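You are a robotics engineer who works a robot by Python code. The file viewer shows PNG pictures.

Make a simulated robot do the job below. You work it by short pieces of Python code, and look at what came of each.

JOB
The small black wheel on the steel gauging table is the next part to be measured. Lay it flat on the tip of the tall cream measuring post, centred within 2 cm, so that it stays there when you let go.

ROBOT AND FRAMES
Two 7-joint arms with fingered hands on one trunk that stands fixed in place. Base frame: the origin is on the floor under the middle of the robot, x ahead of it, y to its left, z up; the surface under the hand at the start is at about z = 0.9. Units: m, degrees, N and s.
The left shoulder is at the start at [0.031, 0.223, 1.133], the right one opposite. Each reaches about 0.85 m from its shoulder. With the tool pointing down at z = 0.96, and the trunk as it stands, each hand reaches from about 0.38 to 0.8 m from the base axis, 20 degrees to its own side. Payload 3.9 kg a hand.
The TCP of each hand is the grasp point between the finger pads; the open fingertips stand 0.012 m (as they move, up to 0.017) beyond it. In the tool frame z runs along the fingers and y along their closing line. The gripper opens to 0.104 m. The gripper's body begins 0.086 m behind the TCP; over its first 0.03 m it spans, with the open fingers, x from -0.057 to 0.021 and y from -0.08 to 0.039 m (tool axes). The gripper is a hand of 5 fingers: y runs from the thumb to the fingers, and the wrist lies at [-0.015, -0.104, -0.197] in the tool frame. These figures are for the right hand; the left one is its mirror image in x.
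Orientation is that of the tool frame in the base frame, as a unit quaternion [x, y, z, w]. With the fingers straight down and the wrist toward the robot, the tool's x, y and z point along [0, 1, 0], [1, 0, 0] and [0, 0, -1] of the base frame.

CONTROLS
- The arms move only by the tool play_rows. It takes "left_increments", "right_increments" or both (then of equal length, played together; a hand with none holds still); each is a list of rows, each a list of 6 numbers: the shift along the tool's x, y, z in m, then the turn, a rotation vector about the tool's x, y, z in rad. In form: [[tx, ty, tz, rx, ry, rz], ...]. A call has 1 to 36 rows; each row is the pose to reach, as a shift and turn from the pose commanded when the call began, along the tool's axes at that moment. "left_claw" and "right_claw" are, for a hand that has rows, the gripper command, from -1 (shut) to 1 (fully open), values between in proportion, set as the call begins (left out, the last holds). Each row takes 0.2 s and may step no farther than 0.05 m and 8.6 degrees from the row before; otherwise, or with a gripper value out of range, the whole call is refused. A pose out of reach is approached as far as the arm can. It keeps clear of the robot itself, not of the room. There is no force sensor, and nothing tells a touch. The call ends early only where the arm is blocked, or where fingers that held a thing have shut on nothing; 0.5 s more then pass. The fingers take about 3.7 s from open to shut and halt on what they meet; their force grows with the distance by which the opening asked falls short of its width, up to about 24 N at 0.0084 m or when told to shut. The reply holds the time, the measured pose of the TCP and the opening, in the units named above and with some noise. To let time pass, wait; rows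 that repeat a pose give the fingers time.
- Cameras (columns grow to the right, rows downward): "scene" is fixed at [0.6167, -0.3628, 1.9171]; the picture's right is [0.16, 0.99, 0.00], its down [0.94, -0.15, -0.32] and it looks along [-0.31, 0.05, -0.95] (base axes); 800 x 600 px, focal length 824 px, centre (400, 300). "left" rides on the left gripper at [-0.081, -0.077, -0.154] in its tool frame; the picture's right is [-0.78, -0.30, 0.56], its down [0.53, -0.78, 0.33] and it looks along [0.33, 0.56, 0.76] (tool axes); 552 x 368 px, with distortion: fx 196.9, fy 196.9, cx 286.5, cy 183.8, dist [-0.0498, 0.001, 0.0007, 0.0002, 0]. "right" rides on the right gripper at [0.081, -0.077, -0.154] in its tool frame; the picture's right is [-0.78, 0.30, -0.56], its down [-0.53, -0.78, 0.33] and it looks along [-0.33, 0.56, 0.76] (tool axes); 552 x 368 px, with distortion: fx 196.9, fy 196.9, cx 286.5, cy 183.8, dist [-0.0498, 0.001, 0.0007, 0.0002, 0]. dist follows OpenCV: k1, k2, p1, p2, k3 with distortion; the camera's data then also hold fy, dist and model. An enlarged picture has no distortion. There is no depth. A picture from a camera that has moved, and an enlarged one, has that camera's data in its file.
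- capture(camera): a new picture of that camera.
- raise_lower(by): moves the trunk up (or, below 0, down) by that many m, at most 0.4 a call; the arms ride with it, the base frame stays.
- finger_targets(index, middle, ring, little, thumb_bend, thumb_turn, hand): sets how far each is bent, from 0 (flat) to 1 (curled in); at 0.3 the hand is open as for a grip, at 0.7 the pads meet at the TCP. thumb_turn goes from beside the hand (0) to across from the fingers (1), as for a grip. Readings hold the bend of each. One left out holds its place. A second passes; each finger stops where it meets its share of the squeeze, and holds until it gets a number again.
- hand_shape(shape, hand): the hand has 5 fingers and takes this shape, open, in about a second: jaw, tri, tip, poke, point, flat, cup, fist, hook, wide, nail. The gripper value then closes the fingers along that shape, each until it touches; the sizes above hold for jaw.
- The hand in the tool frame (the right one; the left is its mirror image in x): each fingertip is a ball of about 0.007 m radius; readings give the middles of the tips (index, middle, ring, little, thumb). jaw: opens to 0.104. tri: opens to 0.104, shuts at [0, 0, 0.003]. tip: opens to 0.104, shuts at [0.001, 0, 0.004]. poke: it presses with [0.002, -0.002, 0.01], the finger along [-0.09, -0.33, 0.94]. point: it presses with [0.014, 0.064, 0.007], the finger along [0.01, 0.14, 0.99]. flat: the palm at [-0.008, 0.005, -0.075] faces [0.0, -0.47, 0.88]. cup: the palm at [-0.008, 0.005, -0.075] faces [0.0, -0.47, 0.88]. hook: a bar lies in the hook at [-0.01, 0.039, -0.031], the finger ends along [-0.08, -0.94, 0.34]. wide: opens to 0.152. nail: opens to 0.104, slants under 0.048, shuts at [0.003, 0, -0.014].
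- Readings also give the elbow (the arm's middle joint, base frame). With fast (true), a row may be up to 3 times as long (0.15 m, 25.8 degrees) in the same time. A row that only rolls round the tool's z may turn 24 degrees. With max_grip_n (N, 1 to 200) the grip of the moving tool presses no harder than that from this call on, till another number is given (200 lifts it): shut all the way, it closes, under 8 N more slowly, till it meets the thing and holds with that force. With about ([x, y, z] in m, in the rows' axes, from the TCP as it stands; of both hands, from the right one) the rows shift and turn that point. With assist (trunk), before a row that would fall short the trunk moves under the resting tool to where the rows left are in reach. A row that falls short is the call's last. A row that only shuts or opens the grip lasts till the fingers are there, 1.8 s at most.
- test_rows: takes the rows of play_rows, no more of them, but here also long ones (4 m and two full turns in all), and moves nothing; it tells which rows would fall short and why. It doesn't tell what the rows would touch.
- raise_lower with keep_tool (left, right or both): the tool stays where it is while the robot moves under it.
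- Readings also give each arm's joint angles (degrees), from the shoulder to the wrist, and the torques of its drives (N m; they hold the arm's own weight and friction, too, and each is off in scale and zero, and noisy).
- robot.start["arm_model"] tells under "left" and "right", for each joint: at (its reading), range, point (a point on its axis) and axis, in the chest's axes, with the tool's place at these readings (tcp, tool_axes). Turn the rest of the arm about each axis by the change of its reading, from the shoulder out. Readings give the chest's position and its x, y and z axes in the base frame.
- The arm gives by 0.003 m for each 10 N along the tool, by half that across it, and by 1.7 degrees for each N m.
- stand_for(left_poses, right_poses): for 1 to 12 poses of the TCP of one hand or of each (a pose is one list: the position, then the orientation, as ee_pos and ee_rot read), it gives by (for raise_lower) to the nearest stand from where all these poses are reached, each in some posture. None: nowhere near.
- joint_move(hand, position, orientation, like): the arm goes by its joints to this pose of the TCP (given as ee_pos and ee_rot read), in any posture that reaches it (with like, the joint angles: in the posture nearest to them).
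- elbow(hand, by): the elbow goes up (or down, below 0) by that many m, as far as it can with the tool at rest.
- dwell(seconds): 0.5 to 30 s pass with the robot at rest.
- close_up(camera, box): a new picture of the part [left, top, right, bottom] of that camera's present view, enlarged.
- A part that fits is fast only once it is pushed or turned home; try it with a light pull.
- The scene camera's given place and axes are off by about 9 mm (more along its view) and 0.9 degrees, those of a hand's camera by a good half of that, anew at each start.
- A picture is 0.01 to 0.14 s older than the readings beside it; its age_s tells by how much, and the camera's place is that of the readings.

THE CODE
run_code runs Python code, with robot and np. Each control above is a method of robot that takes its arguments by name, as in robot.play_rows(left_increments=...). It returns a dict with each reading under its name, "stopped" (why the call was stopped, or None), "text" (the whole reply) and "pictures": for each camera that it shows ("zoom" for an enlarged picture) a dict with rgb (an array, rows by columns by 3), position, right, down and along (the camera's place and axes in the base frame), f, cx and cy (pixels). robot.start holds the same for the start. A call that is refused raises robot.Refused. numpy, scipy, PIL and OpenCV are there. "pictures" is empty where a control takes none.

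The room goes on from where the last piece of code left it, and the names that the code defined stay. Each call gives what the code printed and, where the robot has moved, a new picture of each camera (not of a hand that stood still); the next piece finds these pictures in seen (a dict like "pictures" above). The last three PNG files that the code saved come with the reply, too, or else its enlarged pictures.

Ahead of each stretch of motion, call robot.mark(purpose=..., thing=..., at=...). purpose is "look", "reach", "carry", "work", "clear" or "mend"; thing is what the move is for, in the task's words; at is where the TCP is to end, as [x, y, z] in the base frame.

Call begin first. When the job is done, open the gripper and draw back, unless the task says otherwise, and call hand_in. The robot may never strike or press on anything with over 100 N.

Request:
begin()

```text
The code runs in /workdir/runs/start0.
time: 0.0
left_ee_pos: [0.3638, -0.0642, 1.2985]
left_ee_rot: [0.708, 0.707, 0.0, 0.0]
left_opening: 0.1035
left_shape: jaw
left_bend: [0.3, 0.3, 0.3, 0.3, 0.3, 0.97]
left_fingertips: [[-0.006, 0.0574, 0.0031], [0.0105, 0.0595, 0.0037], [0.0275, 0.0596, 0.0003], [0.0424, 0.057, -0.0189], [-0.0002, -0.0587, 0.002]]
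left_joint angles: [139.6, 4.5, -72.9, 80.5, 95.8, -108.7, 78.3]
left_joint torques: [9.74, 3.42, 5.81, -3.52, -0.53, 0.18, -0.05]
left_elbow: [0.2551, 0.231, 1.3687]
right_ee_pos: [0.4016, -0.4528, 1.2881]
right_ee_rot: [0.707, 0.707, 0.001, -0.001]
right_opening: 0.1039
right_shape: jaw
right_bend: [0.3, 0.3, 0.3, 0.3, 0.3, 0.97]
right_fingertips: [[0.0063, 0.0581, 0.003], [-0.0111, 0.0592, 0.0047], [-0.0285, 0.0579, 0.0002], [-0.0434, 0.0569, -0.0194], [0.0006, -0.0594, 0.0028]]
right_joint angles: [10.0, 129.7, 17.6, 81.2, 126.7, -78.0, 4.3]
right_joint torques: [4.78, 13.55, 5.02, -5.35, -0.05, 1.29, 0.02]
right_elbow: [0.0278, -0.4698, 1.3503]
trunk travel left (down, up): [-0.251, 0.141]
chest position: [-0.0084, -0.0024, 1.1353]
chest axes: [[0.9974, 0.0002, -0.0727], [0.0, 1.0, 0.0021], [0.0727, -0.0021, 0.9974]]
at 0 s; pictures: scene, right, left
```

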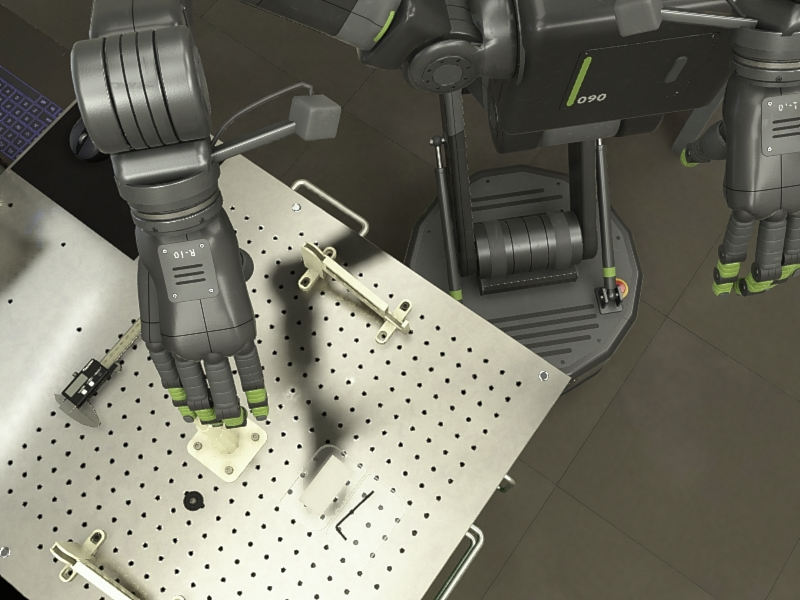

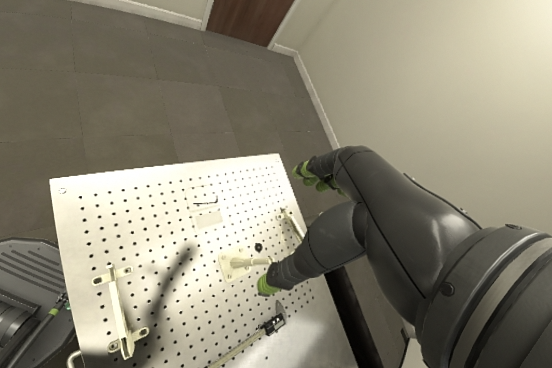

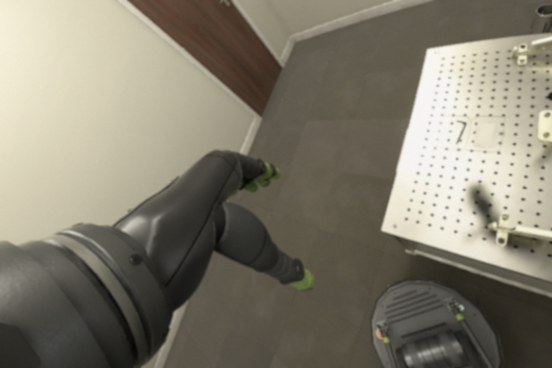

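```python
from PIL import Image
import json
print(robot.start.keys())
for k,p in robot.start['pictures'].items():
    print(k,{a:b for a,b in p.items() if a!='rgb'})
print(robot.start['arm_model'])
a=robot.close_up(camera='scene',box=[150,400,290,530])
b=robot.close_up(camera='right',box=[205,225,305,295])
c=robot.close_up(camera='scene',box=[170,480,220,520])
for r in (a,b,c):
    print(r['text'])
    print({k:(v if k!='rgb' else v.shape) for k,v in r['pictures']['zoom'].items()})
```

```text
dict_keys(['stopped', 'text', 'time', 'left_ee_pos', 'left_ee_rot', 'left_opening', 'left_shape', 'left_bend', 'left_fingertips', 'left_joint angles', 'left_joint torques', 'left_elbow', 'right_ee_pos', 'right_ee_rot', 'right_opening', 'right_shape', 'right_bend', 'right_fingertips', 'right_joint angles', 'right_joint torques', 'right_elbow', 'trunk travel left (down, up)', 'chest position', 'chest axes', 'pictures', 'arm_model'])
scene {'position': array([ 0.6167, -0.3628,  1.9171]), 'right': array([0.1626, 0.9867, 0.    ]), 'down': array([ 0.9354, -0.1541, -0.3182]), 'along': array([-0.314 ,  0.0517, -0.948 ]), 'f': 824.2, 'cx': 400.0, 'cy': 300.0, 'age_s': 0.119}
right {'position': array([ 0.3256, -0.3727,  1.4419]), 'right': array([ 0.2965, -0.7775,  0.5546]), 'down': array([-0.7771, -0.5339, -0.3331]), 'along': array([ 0.5552, -0.3322, -0.7625]), 'f': 196.9, 'cx': 286.5, 'cy': 183.8, 'fy': 196.9, 'dist': array([-0.0498,  0.001 ,  0.0007,  0.0002,  0.    ]), 'model': 'radial', 'age_s': 0.023}
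left {'position': array([ 0.2866, -0.1458,  1.4538]), 'right': array([-0.2964, -0.7754, -0.5576]), 'down': array([-0.777 ,  0.5353, -0.3313]), 'along': array([ 0.5553,  0.335 , -0.7612]), 'f': 196.9, 'cx': 286.5, 'cy': 183.8, 'fy': 196.9, 'dist': array([-0.0498,  0.001 ,  0.0007,  0.0002,  0.    ]), 'model': 'radial', 'age_s': 0.045}
{'left': {'at': [139.64, 4.52, -72.9, 80.53, 95.8, -108.73, 78.31], 'range': [[-66.0, 170.0], [-23.0, 147.0], [-147.0, 147.0], [2.0, 144.0], [-164.0, 164.0], [-115.0, 115.0], [-172.0, 172.0]], 'point': [[0.0398, 0.156, 0.0003], [0.0398, 0.2255, 0.0001], [0.1033, 0.2334, 0.0748], [0.2478, 0.2327, 0.254], [0.2546, 0.1479, 0.3041], [0.2409, -0.0426, 0.3804], [0.2771, -0.0427, 0.339]], 'axis': [[-0.0002, -1.0, 0.0021], [-0.7621, 0.0015, 0.6474], [-0.6454, -0.0803, -0.7596], [0.7434, -0.2945, -0.6005], [0.0668, 0.9261, -0.3714], [-0.7373, -0.205, -0.6438], [-0.6582, 0.0027, 0.7529]], 'slides': [False, False, False, False, False, False, False], 'tcp': [0.3594, -0.0583, 0.1913], 'tool_axes': [[-0.0001, 1.0, -0.0037], [0.9974, 0.0004, 0.0725], [0.0725, -0.0037, -0.9974]]}, 'right': {'at': [9.96, 129.66, 17.6, 81.19, 126.68, -78.05, 4.26], 'range': [[-66.0, 170.0], [-23.0, 147.0], [-147.0, 147.0], [2.0, 144.0], [-164.0, 164.0], [-115.0, 115.0], [-172.0, 172.0]], 'point': [[0.0398, -0.1511, 0.0009], [0.0398, -0.2206, 0.0011], [0.0289, -0.2962, 0.063], [0.0215, -0.4685, 0.2154], [0.1009, -0.4772, 0.2736], [0.28, -0.462, 0.3735], [0.3162, -0.4621, 0.3321]], 'axis': [[-0.0002, -1.0, 0.0021], [-0.9849, -0.0002, -0.1731], [-0.1106, -0.7685, 0.6302], [-0.4246, 0.6098, 0.6692], [0.8711, 0.0737, 0.4856], [0.0557, -0.9971, 0.0514], [0.6578, -0.002, -0.7532]], 'slides': [False, False, False, False, False, False, False], 'tcp': [0.3984, -0.4475, 0.1843], 'tool_axes':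 [[0.0003, 1.0, -0.0025], [0.9974, -0.0001, 0.0721], [0.0721, -0.0025, -0.9974]]}}
4.62 times; it has an f, cx and cy of its own
{'position': array([ 0.6167, -0.3628,  1.9171]), 'right': array([0.1626, 0.9867, 0.    ]), 'down': array([ 0.9354, -0.1541, -0.3182]), 'along': array([-0.314 ,  0.0517, -0.948 ]), 'f': 3804.2, 'cx': 1230.8, 'cy': -461.5, 'age_s': 0.119, 'rgb': (600, 800, 3)}
5.12 times; it has an f, cx and cy of its own
{'position': array([ 0.3256, -0.3727,  1.4419]), 'right': array([ 0.2965, -0.7775,  0.5546]), 'down': array([-0.7771, -0.5339, -0.3331]), 'along': array([ 0.5552, -0.3322, -0.7625]), 'f': 1008.6, 'cx': 442.1, 'cy': -211.5, 'age_s': 0.023, 'rgb': (372, 552, 3)}
15.00 times; it has an f, cx and cy of its own
{'position': array([ 0.6167, -0.3628,  1.9171]), 'right': array([0.1626, 0.9867, 0.    ]), 'down': array([ 0.9354, -0.1541, -0.3182]), 'along': array([-0.314 ,  0.0517, -0.948 ]), 'f': 12363.6, 'cx': 3475.0, 'cy': -2700.0, 'age_s': 0.119, 'rgb': (600, 800, 3)}
at 0 s; pictures: 002_zoom.png, 003_zoom.png, 004_zoom.png
```

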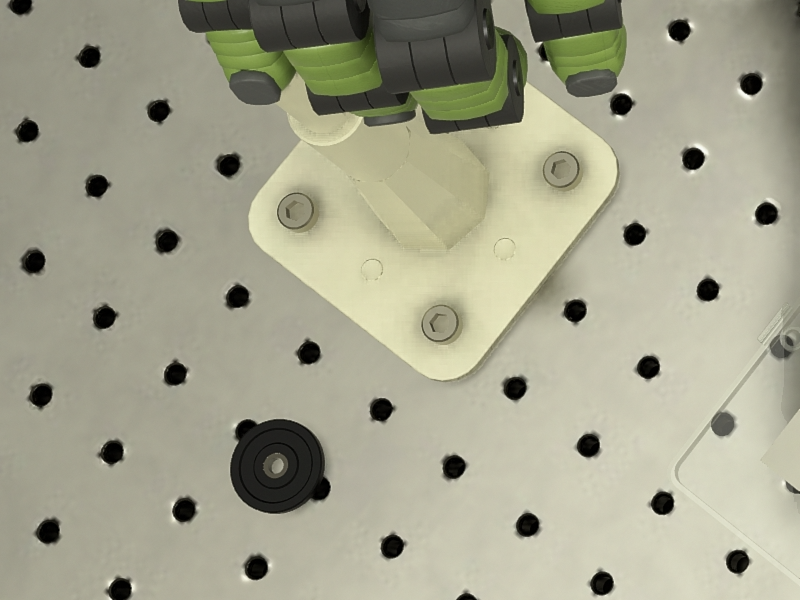

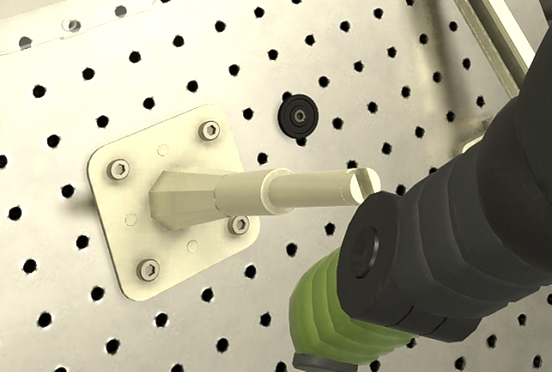

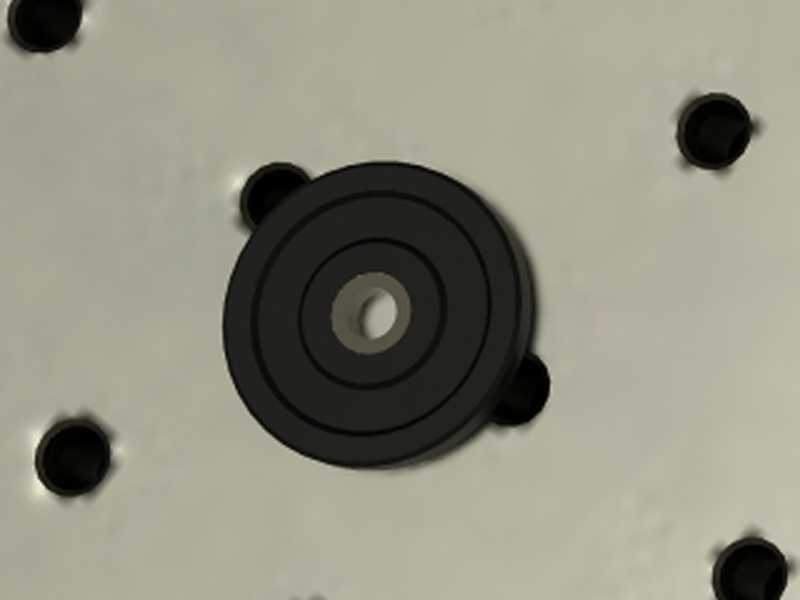

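```python
import cv2
from scipy.spatial.transform import Rotation as Rot
def ray(p,u,v):
    if p.get('dist') is not None:
        K=np.array([[p['f'],0,p['cx']],[0,p['fy'],p['cy']],[0,0,1]])
        x,y=cv2.undistortPoints(np.array([[[u,v]]],float),K,np.array(p['dist']))[0,0]
    else:
        x,y=(u-p['cx'])/p['f'],(v-p['cy'])/p['f']
    d=x*p['right']+y*p['down']+p['along']
    return np.array(p['position']),d/np.linalg.norm(d)
def onz(p,u,v,z):
    o,d=ray(p,u,v); return o+d*(z-o[2])/d[2]
def tri(rays):
    A=np.zeros((3,3));bb=np.zeros(3)
    for o,d in rays:
        M=np.eye(3)-np.outer(d,d);A+=M;bb+=M@o
    x=np.linalg.solve(A,bb)
    return x,[np.linalg.norm(np.cross(x-o,d)) for o,d in rays]
def proj(p,X):
    d=np.array(X)-p['position']
    x,y=d@p['right']/(d@p['along']),d@p['down']/(d@p['along'])
    if p.get('dist') is not None:
        k1,k2,p1,p2,k3=p['dist'];r2=x*x+y*y
        x,y=x*(1+k1*r2+k2*r2*r2)+2*p1*x*y+p2*(r2+2*x*x),y*(1+k1*r2+k2*r2*r2)+p1*(r2+2*y*y)+2*p2*x*y
    return np.array([p['cx']+p['f']*x,p['cy']+p['f']*y])
np.set_printoptions(precision=4,suppress=True)
SA=a['pictures']['zoom'];RB=b['pictures']['zoom'];SC=c['pictures']['zoom']
print('wheel',tri([ray(SA,276,465),ray(RB,299,116)]))
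print('s1',tri([ray(SA,439,323),ray(RB,211,130)]))
print('s2',tri([ray(SA,561,169),ray(RB,119,169)]))
print('s3',tri([ray(SA,295,211),ray(RB,239,225)]))
d=robot.close_up(camera='right',box=[260,250,284,270])
e=robot.close_up(camera='left',box=[480,70,552,160])
f=robot.close_up(camera='right',box=[160,170,320,320])
RD=d['pictures']['zoom'];LE=e['pictures']['zoom'];RF=f['pictures']['zoom']
```

```text
wheel (array([ 0.4847, -0.6061,  0.8693]), [np.float64(0.005097391014895816), np.float64(0.005097391014896041)])
s1 (array([ 0.4548, -0.5588,  0.8707]), [np.float64(0.004808152739997059), np.float64(0.004808152739997329)])
s2 (array([ 0.4176, -0.5225,  0.8637]), [np.float64(0.004619769286315193), np.float64(0.004619769286315169)])
s3 (array([ 0.4172, -0.5955,  0.8705]), [np.float64(0.005694691137275242), np.float64(0.00569469113727513)])
at 0 s; pictures: 005_zoom.png, 006_zoom.png, 007_zoom.png
```

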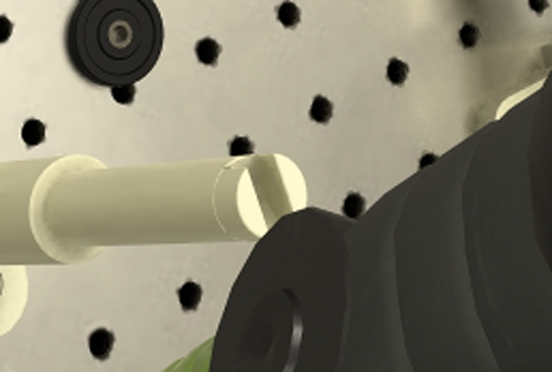

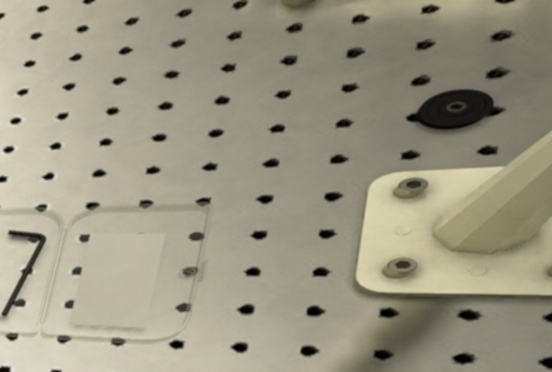

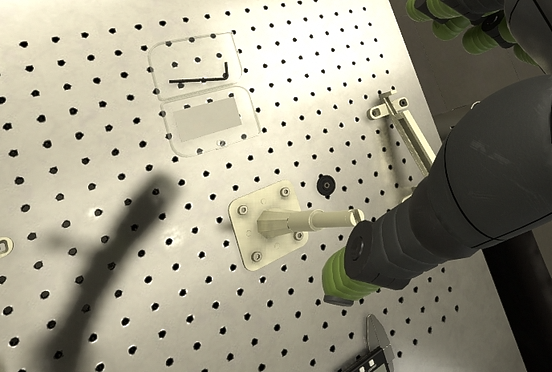

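```python
from scipy import ndimage as ndi
def holes(p,amin=8,amax=2500):
    g=cv2.cvtColor(p['rgb'],cv2.COLOR_RGB2GRAY).astype(np.float32)
    k=int(max(15,2.2*np.sqrt(amax)))|1
    bg=cv2.morphologyEx(cv2.GaussianBlur(g,(0,0),1.0),cv2.MORPH_CLOSE,cv2.getStructuringElement(cv2.MORPH_ELLIPSE,(k,k)))
    m=(g<0.45*bg)&(bg>70)
    lab,n=ndi.label(m);out=[]
    for i,s in enumerate(ndi.find_objects(lab)):
        mm=ndi.binary_fill_holes(lab[s]==i+1);A=mm.sum()
        if A<amin or A>amax: continue
        if s[0].start==0 or s[1].start==0 or s[0].stop==g.shape[0] or s[1].stop==g.shape[1]: continue
        yy,xx=np.nonzero(mm);C=np.cov(xx,yy);ev=np.linalg.eigvalsh(C)
        if ev[0]<=0: continue
        if abs(A/(4*np.pi*np.sqrt(ev[0]*ev[1]))-1)>0.15 or ev[1]/ev[0]>6: continue
        out.append((xx.mean()+s[1].start+0.5,yy.mean()+s[0].start+0.5,A))
    return np.array(out)
SG=robot.close_up(camera='scene',box=[60,300,460,600])['pictures']['zoom']
LG=robot.close_up(camera='left',box=[400,50,552,230])['pictures']['zoom']
for nm,p,am in (('SA',SA,700),('SG',SG,160),('RF',RF,130),('LG',LG,130)):
    h=holes(p,8,am);P=np.array([onz(p,u,v,0.865) for u,v,_ in h])
    from scipy.spatial import cKDTree
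    t=cKDTree(P);dd,ii=t.query(P,2);v=P[ii[:,1]]-P
    ang=np.degrees(np.arctan2(v[:,1],v[:,0]))%90
    print(nm,len(h),np.median(dd[:,1]),np.median(ang))
print(onz(SA,381,409,0.865),onz(RB,248,114,0.865),onz(LE,410,155,0.865),onz(LE,344,123,0.865))
```

```text
SA 39 0.02564309138029381 44.53407658076932
SG 199 0.025575555729182693 44.48564774208893
RF 223 0.026382644536025127 45.14356256300621
LG 101 0.025938226242425415 44.52748827135926
[ 0.4762 -0.573   0.865 ] [ 0.4717 -0.5823  0.865 ] [ 0.4732 -0.5778  0.865 ] [ 0.5102 -0.5783  0.865 ]
at 0 s; pictures: 008_zoom.png, 009_zoom.png
```

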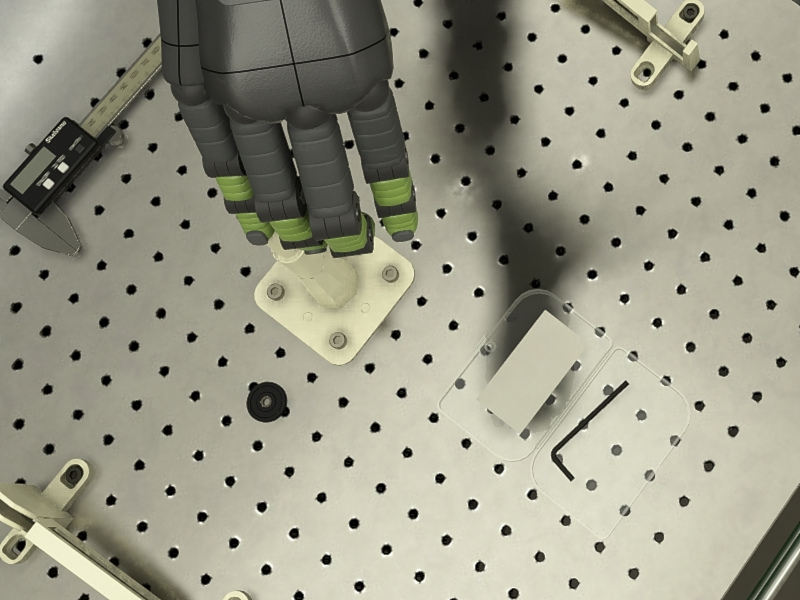

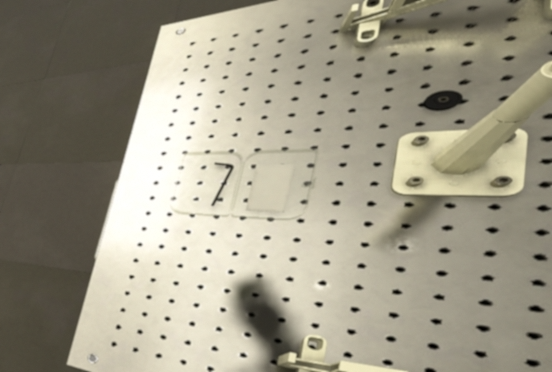

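```python
from scipy.optimize import least_squares
def assign(p,h,seed_uv,z=0.88,seed_ij=(0,0),pitch=0.0255):
    P=np.array([onz(p,u,v,z)[:2] for u,v,_ in h]);s=onz(p,*seed_uv,z)[:2]
    th=np.radians(44.7);B=np.array([[np.cos(th),np.sin(th)],[-np.sin(th),np.cos(th)]])
    G=(P-s)@B.T/pitch
    ok=(np.linalg.norm(G,axis=1)<3)&(np.abs(G-np.round(G)).max(1)<0.25)
    for rad in (4,6,9,13,20,30):
        H,_=cv2.findHomography(P[ok],np.round(G[ok]),0)
        G=cv2.perspectiveTransform(P[None],H)[0]
        ok=(np.linalg.norm(G,axis=1)<rad)&(np.abs(G-np.round(G)).max(1)<(0.15 if rad<20 else 0.06))
    return np.round(G[ok])+np.array(seed_ij),h[ok,:2]
seedR=proj(RF,onz(RB,248,114,0.88));seedS=proj(SG,onz(SA,381,409,0.88));seedL=proj(LG,onz(LE,410,155,0.88))
obs=[]
for cam,p,am,sd in (('scene',SG,160,seedS),('right',RF,130,seedR),('left',LG,130,seedL)):
    ij,uv=assign(p,holes(p,8,am),sd);obs.append((cam,p,ij,uv));print(cam,len(ij))
def corr(p,x):
    R=np.array([p['right'],p['down'],p['along']]).T
    q=dict(p);q['position']=p['position']+R@x[:3];R2=R@Rot.from_rotvec(x[3:6]).as_matrix()
    q['right'],q['down'],q['along']=R2.T;return q
def projN(p,X):
    d=X-p['position'];w=d@p['along']
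    return np.c_[p['cx']+p['f']*(d@p['right'])/w,p['cy']+p['f']*(d@p['down'])/w]
CI={'scene':0,'right':6,'left':12}
def gridpts(g,ij):
    th=g[3];B=np.array([[np.cos(th),np.sin(th)],[-np.sin(th),np.cos(th)]])
    return np.c_[g[:2]+g[4]*ij@B,np.full(len(ij),g[2])]
def res(x,ps):
    r=[]
    for cam,p,ij,uv in obs:
        r.append(((projN(corr(p,x[CI[cam]:CI[cam]+6]),gridpts(x[18:23],ij))-uv)/0.7).ravel())
    r.append(x[0:6]/np.array([.005,.005,.008,.009,.009,.009]))
    r.append(x[6:12]/np.array([.003,.003,.004,.005,.005,.005]))
    r.append(x[12:18]/np.array([.003,.003,.004,.005,.005,.005]))
    r.append([(x[22]-0.025)/ps])
    return np.concatenate(r)
x0=np.r_[np.zeros(18),0.474,-0.575,0.88,np.radians(44.7),0.025]
for ps in (0.01,1e-6):
    s=least_squares(res,x0,args=(ps,),x_scale=0.01,loss='soft_l1');X=s.x
    print(X.round(4),np.sqrt(np.mean(s.fun**2)),s.fun[-19:].round(1),np.sqrt(np.diag(np.linalg.inv(s.jac.T@s.jac)))[18:])
LT=robot.close_up(camera='left',box=[546,50,552,130])['pictures']['zoom']
```

```text
scene 188
right 220
left 96
[ 0.0033 -0.0031 -0.0076  0.0105 -0.0074 -0.0018 -0.0016 -0.0005  0.0049
 -0.005  -0.0016  0.0063  0.0012 -0.001  -0.0039 -0.0028  0.0051 -0.0027
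  0.4661 -0.5742  0.8805  0.781   0.0256] 0.35296245521054664 [ 0.7 -0.6 -0.9  1.2 -0.8 -0.2 -0.5 -0.2  1.2 -1.  -0.3  1.3  0.4 -0.3
 -1.  -0.6  1.  -0.5  0.1] [0.0041 0.0054 0.0104 0.0043 0.0004]
[ 0.0039 -0.0075  0.004   0.0107 -0.0074 -0.0018 -0.0022 -0.0019  0.0018
 -0.005  -0.0016  0.0064  0.0024 -0.0034 -0.0062 -0.0028  0.0054 -0.0028
  0.4619 -0.5669  0.8967  0.781   0.025 ] 0.3588313348277368 [ 0.8 -1.5  0.5  1.2 -0.8 -0.2 -0.7 -0.6  0.4 -1.  -0.3  1.3  0.8 -1.1
 -1.6 -0.6  1.1 -0.6  0. ] [0.0036 0.003  0.0035 0.0044 0.    ]
at 0 s; pictures: 010_zoom.png
```

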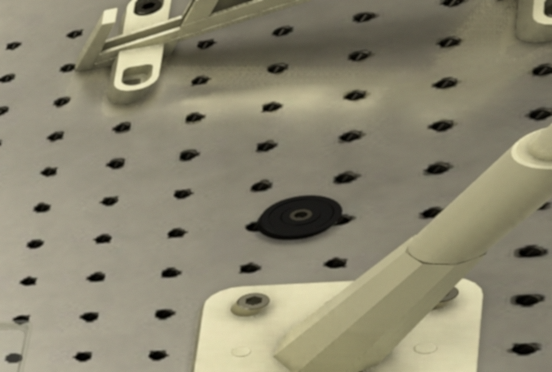

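```python
def C(p,cam): return corr(p,X[CI[cam]:CI[cam]+6])
zt=X[20]
w=tri([ray(C(SC,'scene'),371,313),ray(C(RD,'right'),120.5,34),ray(C(LT,'left'),301,215)]);print('wheel top',w)
print('hole bottom',onz(C(SC,'scene'),386,314,zt))
print('diam',np.linalg.norm(onz(C(SC,'scene'),381,161,w[0][2])-onz(C(SC,'scene'),362,467,w[0][2])))
s1=tri([ray(C(SA,'scene'),439,323),ray(C(RB,'right'),211,130),ray(C(LE,'left'),413,185)])
s2=tri([ray(C(SA,'scene'),561,169),ray(C(RB,'right'),119,169),ray(C(LE,'left'),402,265)])
s3=tri([ray(C(SA,'scene'),295,211),ray(C(RB,'right'),239,225)])
print(s1,s2,s3)
pc=(s2[0]+s3[0])/2;print('post centre',pc)
for z in np.arange(1.0,1.15,0.01):print(round(z,3),onz(C(RD,'right'),271,197,z), onz(C(RD,'right'),70,209,z),onz(C(SA,'scene'),325,110,z))
for nm,uv in (('far bracket',[(55,545),(97,535),(66,575),(140,598)]),('near bracket',[(305,245),(405,330)]),('caliper',[(98,425),(60,395)])):
    print(nm,[onz(C(robot.start['pictures']['scene'],'scene'),u,v,zt+0.01) for u,v in uv])
```

```text
wheel top (array([ 0.4723, -0.5945,  0.9008]), [np.float64(3.9175936325120624e-05), np.float64(0.00012951396172954018), np.float64(0.00010953074807556181)])
hole bottom [ 0.472  -0.5943  0.8967]
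diam 0.023972505633867366
(array([ 0.4436, -0.5477,  0.9065]), [np.float64(0.0003503210739112167), np.float64(0.0003419817912890967), np.float64(0.0001231240331994863)]) (array([ 0.4084, -0.5119,  0.9069]), [np.float64(0.00036352012523030956), np.float64(0.00037267013693854175), np.float64(9.729667659384869e-06)]) (array([ 0.4079, -0.5831,  0.9048]), [np.float64(0.00039585564928178933), np.float64(0.00039585564928171707)])
post centre [ 0.4081 -0.5475  0.9059]
1.0 [ 0.4305 -0.5965  1.    ] [ 0.4124 -0.5565  1.    ] [ 0.4034 -0.5531  1.    ]
1.01 [ 0.4282 -0.5914  1.01  ] [ 0.4105 -0.5523  1.01  ] [ 0.4056 -0.5509  1.01  ]
1.02 [ 0.4259 -0.5862  1.02  ] [ 0.4085 -0.548   1.02  ] [ 0.4079 -0.5488  1.02  ]
1.03 [ 0.4235 -0.5811  1.03  ] [ 0.4066 -0.5438  1.03  ] [ 0.4101 -0.5467  1.03  ]
1.04 [ 0.4212 -0.576   1.04  ] [ 0.4047 -0.5396  1.04  ] [ 0.4124 -0.5445  1.04  ]
1.05 [ 0.4188 -0.5708  1.05  ] [ 0.4027 -0.5354  1.05  ] [ 0.4146 -0.5424  1.05  ]
1.06 [ 0.4165 -0.5657  1.06  ] [ 0.4008 -0.5311  1.06  ] [ 0.4168 -0.5403  1.06  ]
1.07 [ 0.4141 -0.5606  1.07  ] [ 0.3989 -0.5269  1.07  ] [ 0.4191 -0.5381  1.07  ]
1.08 [ 0.4118 -0.5554  1.08  ] [ 0.3969 -0.5227  1.08  ] [ 0.4213 -0.536   1.08  ]
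1.09 [ 0.4094 -0.5503  1.09  ] [ 0.395  -0.5185  1.09  ] [ 0.4236 -0.5339  1.09  ]
1.1 [ 0.4071 -0.5452  1.1   ] [ 0.3931 -0.5142  1.1   ] [ 0.4258 -0.5317  1.1   ]
1.11 [ 0.4048 -0.54    1.11  ] [ 0.3911 -0.51    1.11  ] [ 0.4281 -0.5296  1.11  ]
1.12 [ 0.4024 -0.5349  1.12  ] [ 0.3892 -0.5058  1.12  ] [ 0.4303 -0.5275  1.12  ]
1.13 [ 0.4001 -0.5297  1.13  ] [ 0.3873 -0.5015  1.13  ] [ 0.4326 -0.5253  1.13  ]
1.14 [ 0.3977 -0.5246  1.14  ] [ 0.3854 -0.4973  1.14  ] [ 0.4348 -0.5232  1.14  ]
far bracket [array([ 0.498 , -0.7579,  0.9067]), array([ 0.4944, -0.7085,  0.9067]), array([ 0.5338, -0.746 ,  0.9067]), array([ 0.5728, -0.6621,  0.9067])]
near bracket [array([ 0.165 , -0.4206,  0.9067]), array([ 0.3028, -0.3085,  0.9067])]
caliper [array([ 0.363 , -0.7022,  0.9067]), array([ 0.3174, -0.7477,  0.9067])]
at 0 s; pictures: none, as the robot has not moved
```

```python
def Rz(yaw): # tool down, tool y at heading yaw
    t=np.radians(yaw);y=np.array([np.cos(t),np.sin(t),0]);z=np.array([0,0,-1.]);return np.c_[np.cross(y,z),y,z]
st=robot.start
cmdP=np.array(st['right_ee_pos']);cmdR=Rot.from_quat(st['right_ee_rot']).as_matrix()
def row(P,R): return list(np.r_[cmdR.T@(np.array(P)-cmdP),Rot.from_matrix(cmdR.T@R).as_rotvec()].astype(float))
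W=np.array([0.472,-0.5945,0.897]);PT=np.array([0.408,-0.5475,1.096])
for yaw in (35,45,55,65,75):
    R=Rz(yaw);q=list(Rot.from_matrix(R).as_quat())
    print(yaw,'post in tool',R.T@(PT-W))
    print(robot.test_rows(right_increments=[row([W[0],W[1],1.16],R),row([W[0],W[1],1.0],R),row(W+[0.005,-0.008,-0.015],R)])['text'])
    print(robot.stand_for(right_poses=[list(W)+q,list(PT)+q])['text'])
print(RD['f'], np.linalg.norm(onz(C(RD,'right'),265,153,1.096)-onz(C(RD,'right'),272,240,1.096)))
```

```text
35 post in tool [ 0.0752 -0.0255 -0.199 ]
every row is in reach
right fingertips at the last pose, as now bent (base frame): [[0.521, -0.564, 0.88], [0.532, -0.577, 0.879], [0.541, -0.591, 0.883], [0.548, -0.605, 0.902], [0.429, -0.636, 0.881]]
by: 0.0
45 post in tool [ 0.0785 -0.012  -0.199 ]
right hand would fall short: row 1 (row 1: the arm is stretched; short by 0.004 m and 1.0 degrees; another posture of the arm reaches the last pose; with assist the robot looks for a place from which the rows are in reach)
right fingertips at the last pose, as now bent (base frame): [[0.514, -0.557, 0.88], [0.527, -0.568, 0.879], [0.539, -0.58, 0.883], [0.548, -0.592, 0.902], [0.435, -0.644, 0.881]]
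by: 0.0
55 post in tool [ 0.0794  0.0018 -0.199 ]
right hand would fall short: row 1, 2, 3 (row 1: the arm is stretched; short by 0.02 m and 5.0 degrees; another posture of the arm reaches the last pose; with assist the robot looks for a place from which the rows are in reach)
right fingertips at the last pose, as now bent (base frame): [[0.505, -0.551, 0.88], [0.52, -0.56, 0.879], [0.534, -0.57, 0.883], [0.545, -0.58, 0.902], [0.443, -0.651, 0.881]]
by: -0.1
65 post in tool [ 0.0779  0.0155 -0.199 ]
right hand would fall short: row 1, 2, 3 (row 1: the arm is stretched; short by 0.034 m and 11.0 degrees; the last pose is in reach with the trunk moved by -0.05 m; with assist the robot looks for a place from which the rows are in reach)
right fingertips at the last pose, as now bent (base frame): [[0.496, -0.547, 0.88], [0.512, -0.553, 0.879], [0.527, -0.561, 0.883], [0.54, -0.569, 0.902], [0.452, -0.656, 0.881]]
by: None
75 post in tool [ 0.074   0.0288 -0.199 ]
right hand would fall short: row 1, 2, 3 (row 1: joint 5, 6 at its end (1 is at the shoulder); short by 0.045 m and 16.0 degrees; the last pose is in reach with the trunk moved by -0.1 m; with assist the robot looks for a place from which the rows are in reach)
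right fingertips at the last pose, as now bent (base frame): [[0.486, -0.545, 0.88], [0.503, -0.548, 0.879], [0.519, -0.552, 0.883], [0.533, -0.558, 0.902], [0.462, -0.659, 0.881]]
by: None
2333.6 0.012792604680447467
at 0 s; pictures: scene
```

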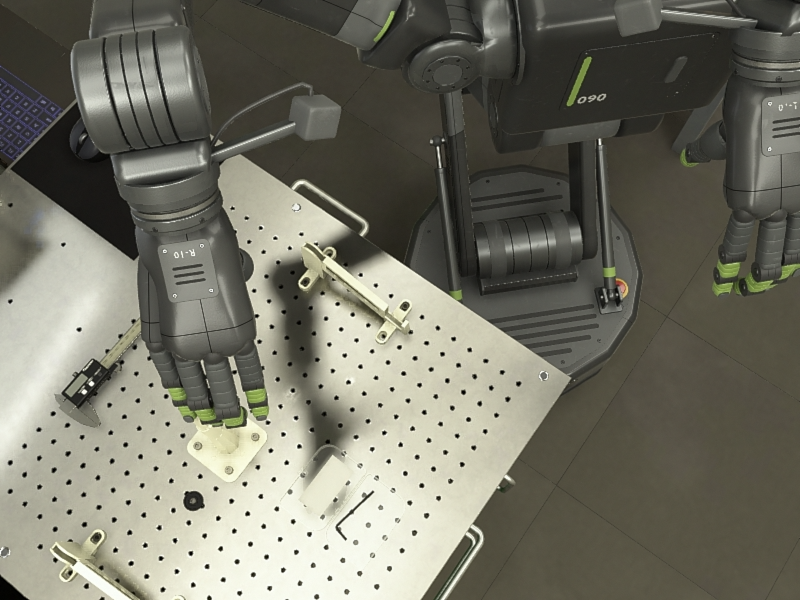

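```python
from scipy.spatial.transform import Slerp
def rows_to(P,R,n,via=None):
    sl=Slerp([0,1],Rot.from_matrix([cmdR,R]));out=[];P=np.array(P)
    for i in range(1,n+1):
        t=i/n;s=t*t*(3-2*t)
        Q=cmdP+(P-cmdP)*s if via is None else (1-s)**2*cmdP+2*s*(1-s)*np.array(via)+s*s*P
        out.append(row(Q,sl(s).as_matrix()))
    return out
def show(r):
    print('stopped',r['stopped'])
    for k in r:
        if k.startswith('right') or k.startswith('chest p') or k=='time': print(k,r[k])
def go(P,R,n,via=None,**kw):
    global cmdP,cmdR,last
    last=robot.play_rows(right_increments=rows_to(P,R,n,via),**kw)
    cmdP=np.array(P,float);cmdR=R;show(last);return last
R40=Rz(40)
H=np.array([W[0],W[1],1.13])
t=robot.test_rows(right_increments=rows_to(H,R40,12,via=[0.465,-0.58,1.22])+[row([W[0],W[1],0.88],R40)]);print(t['text'])
if t['text'].startswith('every'):
    robot.mark(purpose='reach',thing='small black wheel',at=[0.472,-0.5945,0.897])
    show(robot.hand_shape(shape='nail',hand='right'))
    r1=go(H,R40,12,via=[0.465,-0.58,1.22],right_claw=-0.32)
```

```text
every row is in reach
right fingertips at the last pose, as now bent (base frame): [[0.513, -0.552, 0.878], [0.524, -0.565, 0.877], [0.535, -0.578, 0.881], [0.543, -0.591, 0.9], [0.427, -0.632, 0.879]]
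stopped None
time 0.9
right_ee_pos [0.4019, -0.4532, 1.288]
right_ee_rot [0.707, 0.707, 0.001, -0.001]
right_opening 0.1033
right_shape nail
right_bend [0.31, 0.9, 0.92, 0.92, 0.3, 0.97]
right_fingertips [[0.0001, 0.058, 0.0031], [-0.0089, -0.0023, -0.0431], [-0.025, -0.0074, -0.0495], [-0.0363, -0.0089, -0.0556], [0.0006, -0.0594, 0.0028]]
right_joint angles [9.9, 129.6, 17.6, 81.1, 126.7, -78.0, 4.2]
right_joint torques [4.98, 13.0, 5.28, -5.45, -0.06, 1.18, 0.02]
right_elbow [0.0279, -0.4726, 1.348]
chest position [-0.0084, -0.0025, 1.1353]
stopped None
time 3.8
right_ee_pos [0.4735, -0.5943, 1.1279]
right_ee_rot [0.421, 0.907, -0.001, -0.001]
right_opening 0.0359
right_shape nail
right_bend [0.67, 0.93, 0.95, 0.96, 0.47, 1.0]
right_fingertips [[0.0016, 0.0252, -0.0136], [-0.0093, -0.004, -0.0471], [-0.0256, -0.0067, -0.055], [-0.0367, -0.0081, -0.0629], [0.001, -0.0259, -0.0155]]
right_joint angles [-38.2, 121.3, 36.2, 35.1, 146.5, -89.8, -68.7]
right_joint torques [8.81, 13.34, 3.88, -4.15, 0.57, 0.44, 0.0]
right_elbow [0.1634, -0.4961, 1.2545]
right joints allow a turn about the tool's z of [180.0, -10.0]
chest position [-0.0081, -0.0022, 1.1357]
at 4 s; pictures: scene, right
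```

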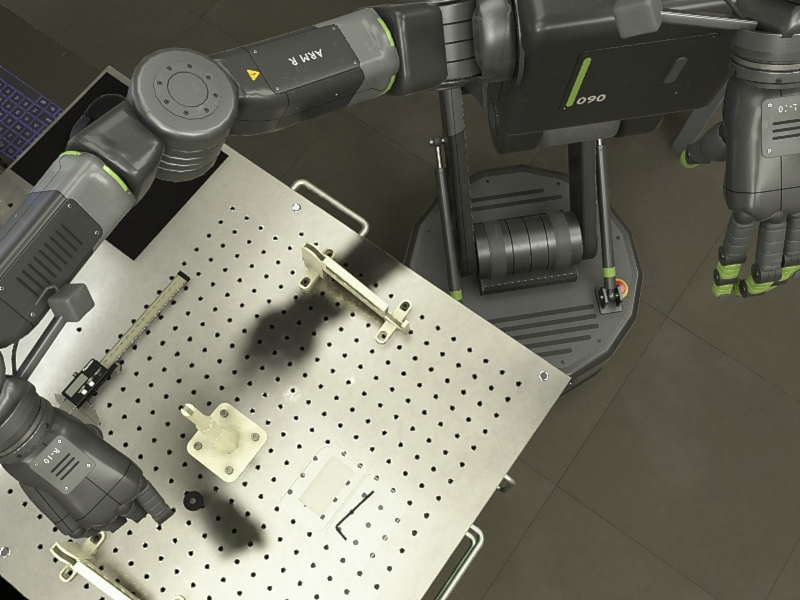

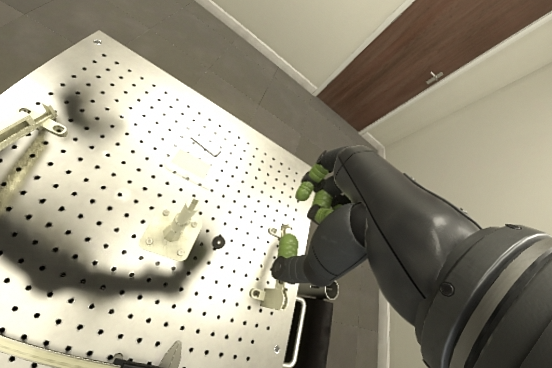

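```python
def zoom(cam,box):
    r=robot.close_up(camera=cam,box=[int(v) for v in box]);return r['pictures']['zoom']
R1G=zoom('right',[60,150,290,330])
R1T=zoom('right',[170,188,216,219])
S1T=zoom('scene',[165,392,215,432])
R1F=zoom('right',[250,170,350,265])
def assign2(p,h,tol=0.25):
    P=np.array([onz(p,u,v,X[20])[:2] for u,v,_ in h]);g=X[18:23];th=g[3];B=np.array([[np.cos(th),np.sin(th)],[-np.sin(th),np.cos(th)]])
    G=(P-g[:2])@B.T/g[4];e=G-np.round(G);m=np.median(e,0);print('median off',m*g[4])
    ok=np.abs(e-m).max(1)<tol
    for t in (0.12,0.06,0.04):
        Hh,_=cv2.findHomography(P[ok],np.round(G[ok]),0);G=cv2.perspectiveTransform(P[None],Hh)[0];ok=np.abs(G-np.round(G)).max(1)<t
    return np.round(G[ok]),h[ok,:2]
ij,uv=assign2(C(R1G,'right'),holes(R1G,8,130));print(len(ij));obs.append(('right',R1G,ij,uv))
print(robot.capture(camera='right').keys())
```

```text
median off [0.0009 0.002 ]
168
dict_keys(['stopped', 'text', 'taken', 'pictures'])
at 4 s; pictures: 027_zoom.png, 028_zoom.png, 029_zoom.png
```

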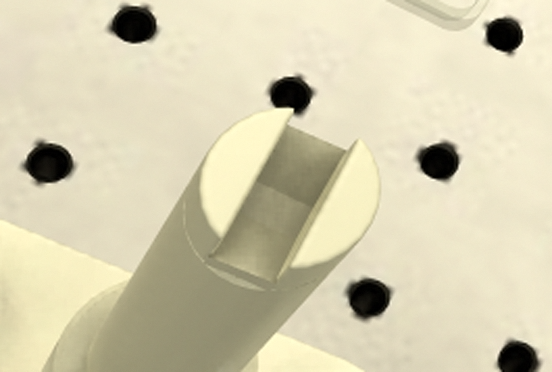

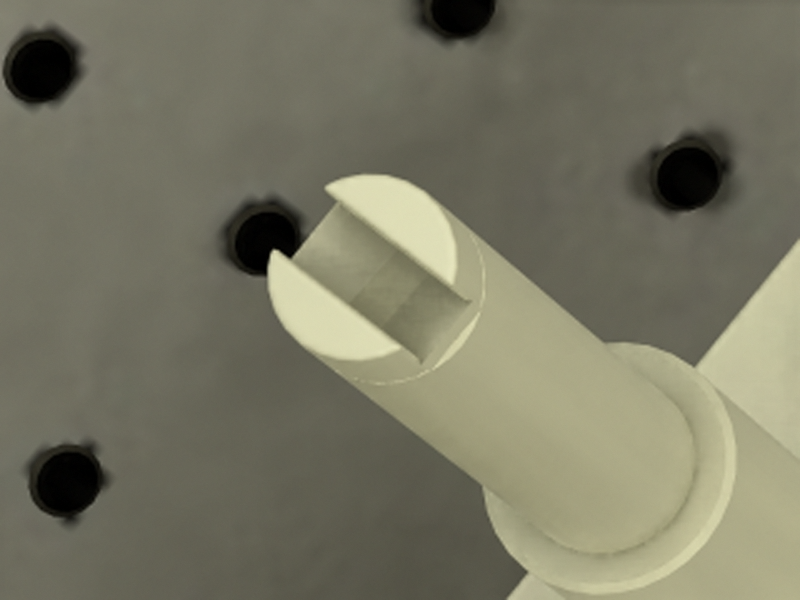

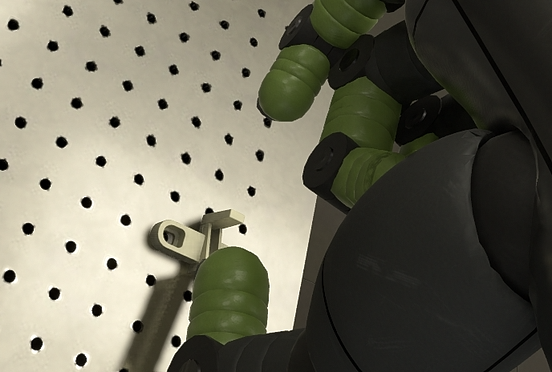

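```python
def res2(x,ps):
    r=[]
    for k,(cam,p,ij,uv) in enumerate(obs):
        e=x[23+6*k:29+6*k]
        r.append(((projN(corr(corr(p,x[CI[cam]:CI[cam]+6]),e),gridpts(x[18:23],ij))-uv)/0.5).ravel())
        r.append(e/np.array([.0005]*3+[.002]*3)*(100 if cam=='scene' else 1))
    r.append(x[0:6]/np.array([.005,.005,.008,.009,.009,.009]))
    r.append(x[6:12]/np.array([.003,.003,.004,.005,.005,.005]))
    r.append(x[12:18]/np.array([.003,.003,.004,.005,.005,.005]))
    r.append([(x[22]-0.025)/ps])
    return np.concatenate(r)
def fit():
    global X
    for ps in (0.01,1e-6):
        x0=np.r_[X[:23],np.zeros(6*len(obs))]
        s=least_squares(res2,x0,args=(ps,),x_scale=0.01);X=s.x
        print('R',X[6:12],'grid',X[18:23],X[22]*1000,'cost',round(s.cost,1),'sd',np.sqrt(np.diag(np.linalg.inv(s.jac.T@s.jac)))[18:23])
    print(X[23:].reshape(-1,6))
fit()
def CV(p,k): return corr(C(p,obs[k][0]),X[23+6*k:29+6*k])
def pts():
    w=tri([ray(CV(SC,0),371,313),ray(CV(RD,1),120.5,34),ray(CV(LT,2),301,215)]);print('wheel top',w)
    t=tri([ray(CV(S1T,0),362,267),ray(CV(RD,1),271,197),ray(CV(R1T,3),290.5,188)]);print('tip',t)
    return w[0],t[0]
Wt,PT=pts()
print(R1G['position'],R1T['position'],R1F['position'])
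def overlay(p,r,name,extra=()):
    im=p['rgb'].copy();q=C(p,'right');P=np.array(r['right_ee_pos']);R=Rot.from_quat(r['right_ee_rot']).as_matrix()
    im=cv2.resize(im,None,fx=2,fy=2,interpolation=cv2.INTER_CUBIC)
    for i in (0,4):
        Xp=P+R@np.array(r['right_fingertips'][i])
        for qq,col in ((q,(255,0,0)),(p,(0,0,255))):
            uv=proj(qq,Xp)*2;rad=2*qq['f']*0.007/((Xp-qq['position'])@qq['along'])
            cv2.circle(im,tuple(int(v) for v in uv),int(rad),col,1)
    for Xp in extra: cv2.circle(im,tuple(int(v) for v in proj(q,Xp)*2),2,(0,255,255),-1)
    Image.fromarray(im).save(name)
overlay(R1F,r1,'ov.png')
```

```text
R [-0.0034 -0.0001  0.0007 -0.0046 -0.0013  0.0053] grid [ 0.4598 -0.5666  0.8949  0.7808  0.025 ] 25.046347930396347 cost 138.3 sd [0.0013 0.0014 0.0031 0.0031 0.0001]
R [-0.0032 -0.0005  0.0009 -0.0045 -0.0013  0.0053] grid [ 0.4599 -0.5662  0.8959  0.7808  0.025 ] 25.000005450517076 cost 138.5 sd [0.0012 0.0011 0.0024 0.0031 0.    ]
[[ 0.     -0.      0.      0.     -0.     -0.    ]
 [-0.0003 -0.0001  0.0002 -0.0006 -0.0006  0.0013]
 [ 0.0001 -0.     -0.0001 -0.0004  0.0008 -0.0004]
 [ 0.0003  0.0001 -0.0002 -0.0001  0.0004 -0.0004]]
wheel top (array([ 0.4704, -0.5938,  0.8999]), [np.float64(3.837138680933187e-05), np.float64(0.00013065097540313324), np.float64(0.00011150117053324954)])
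tip (array([ 0.4061, -0.5468,  1.095 ]), [np.float64(0.000160036328830491), np.float64(0.00019082368752509684), np.float64(8.03788470837821e-05)])
[ 0.3621 -0.5825  1.2814] [ 0.3621 -0.5825  1.2814] [ 0.3621 -0.5825  1.2814]
at 4 s; pictures: ov.png
```

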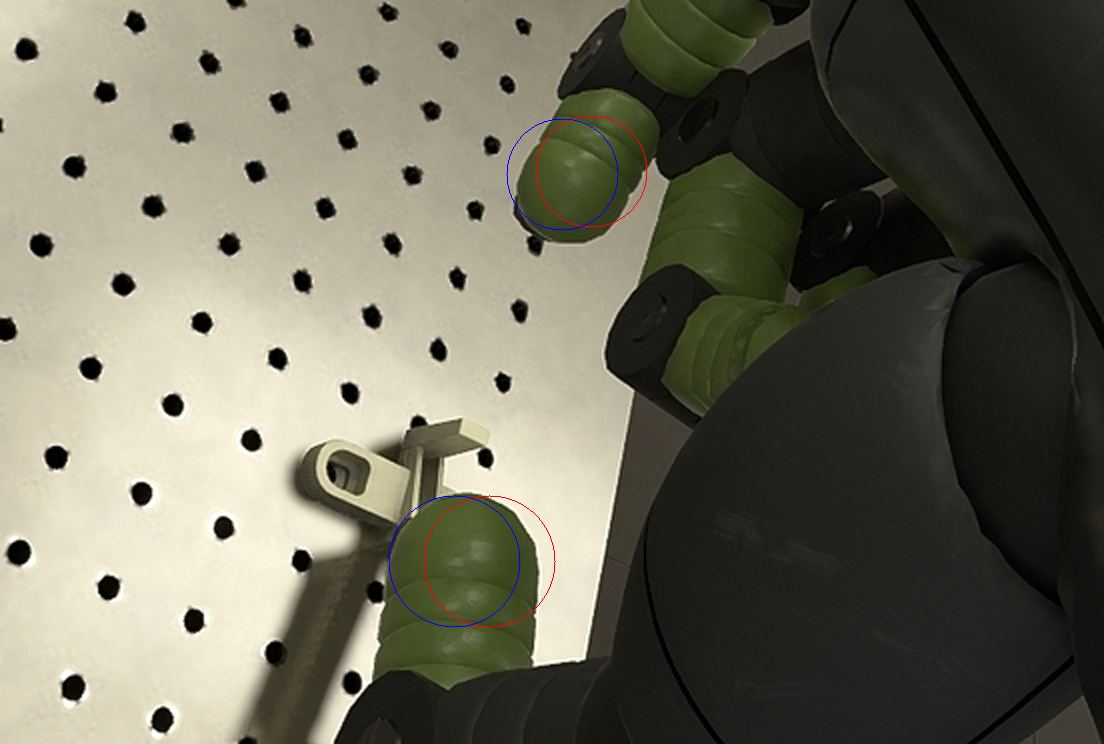

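```python
r2=go([0.471,-0.595,0.922],R40,10)
R2G=zoom('right',[170,110,320,290])
R2F=zoom('right',[240,170,330,265])
S2=zoom('scene',[130,450,250,540])
overlay(R2F,r2,'ov.png',[Wt])
Image.fromarray(R2G['rgb']).save('g.png');Image.fromarray(S2['rgb']).save('s.png')
```

```text
stopped None
time 6.9
right_ee_pos [0.471, -0.5947, 0.924]
right_ee_rot [0.422, 0.906, 0.0, -0.002]
right_opening 0.0359
right_shape nail
right_bend [0.67, 0.93, 0.95, 0.96, 0.47, 1.0]
right_fingertips [[0.0016, 0.0252, -0.0136], [-0.0095, -0.0033, -0.0478], [-0.0256, -0.0067, -0.055], [-0.0367, -0.0081, -0.0629], [0.001, -0.0259, -0.0155]]
right_joint angles [-54.2, 108.6, 36.7, 53.7, 148.4, -65.1, -76.7]
right_joint torques [7.89, 9.8, 5.09, -3.38, 0.52, 0.29, 0.0]
right_elbow [0.136, -0.531, 1.1807]
right joints allow a turn about the tool's z of [190.0, -20.0]
chest position [-0.0084, -0.0024, 1.1357]
at 7 s; pictures: scene, right, ov.png, g.png, s.png
```

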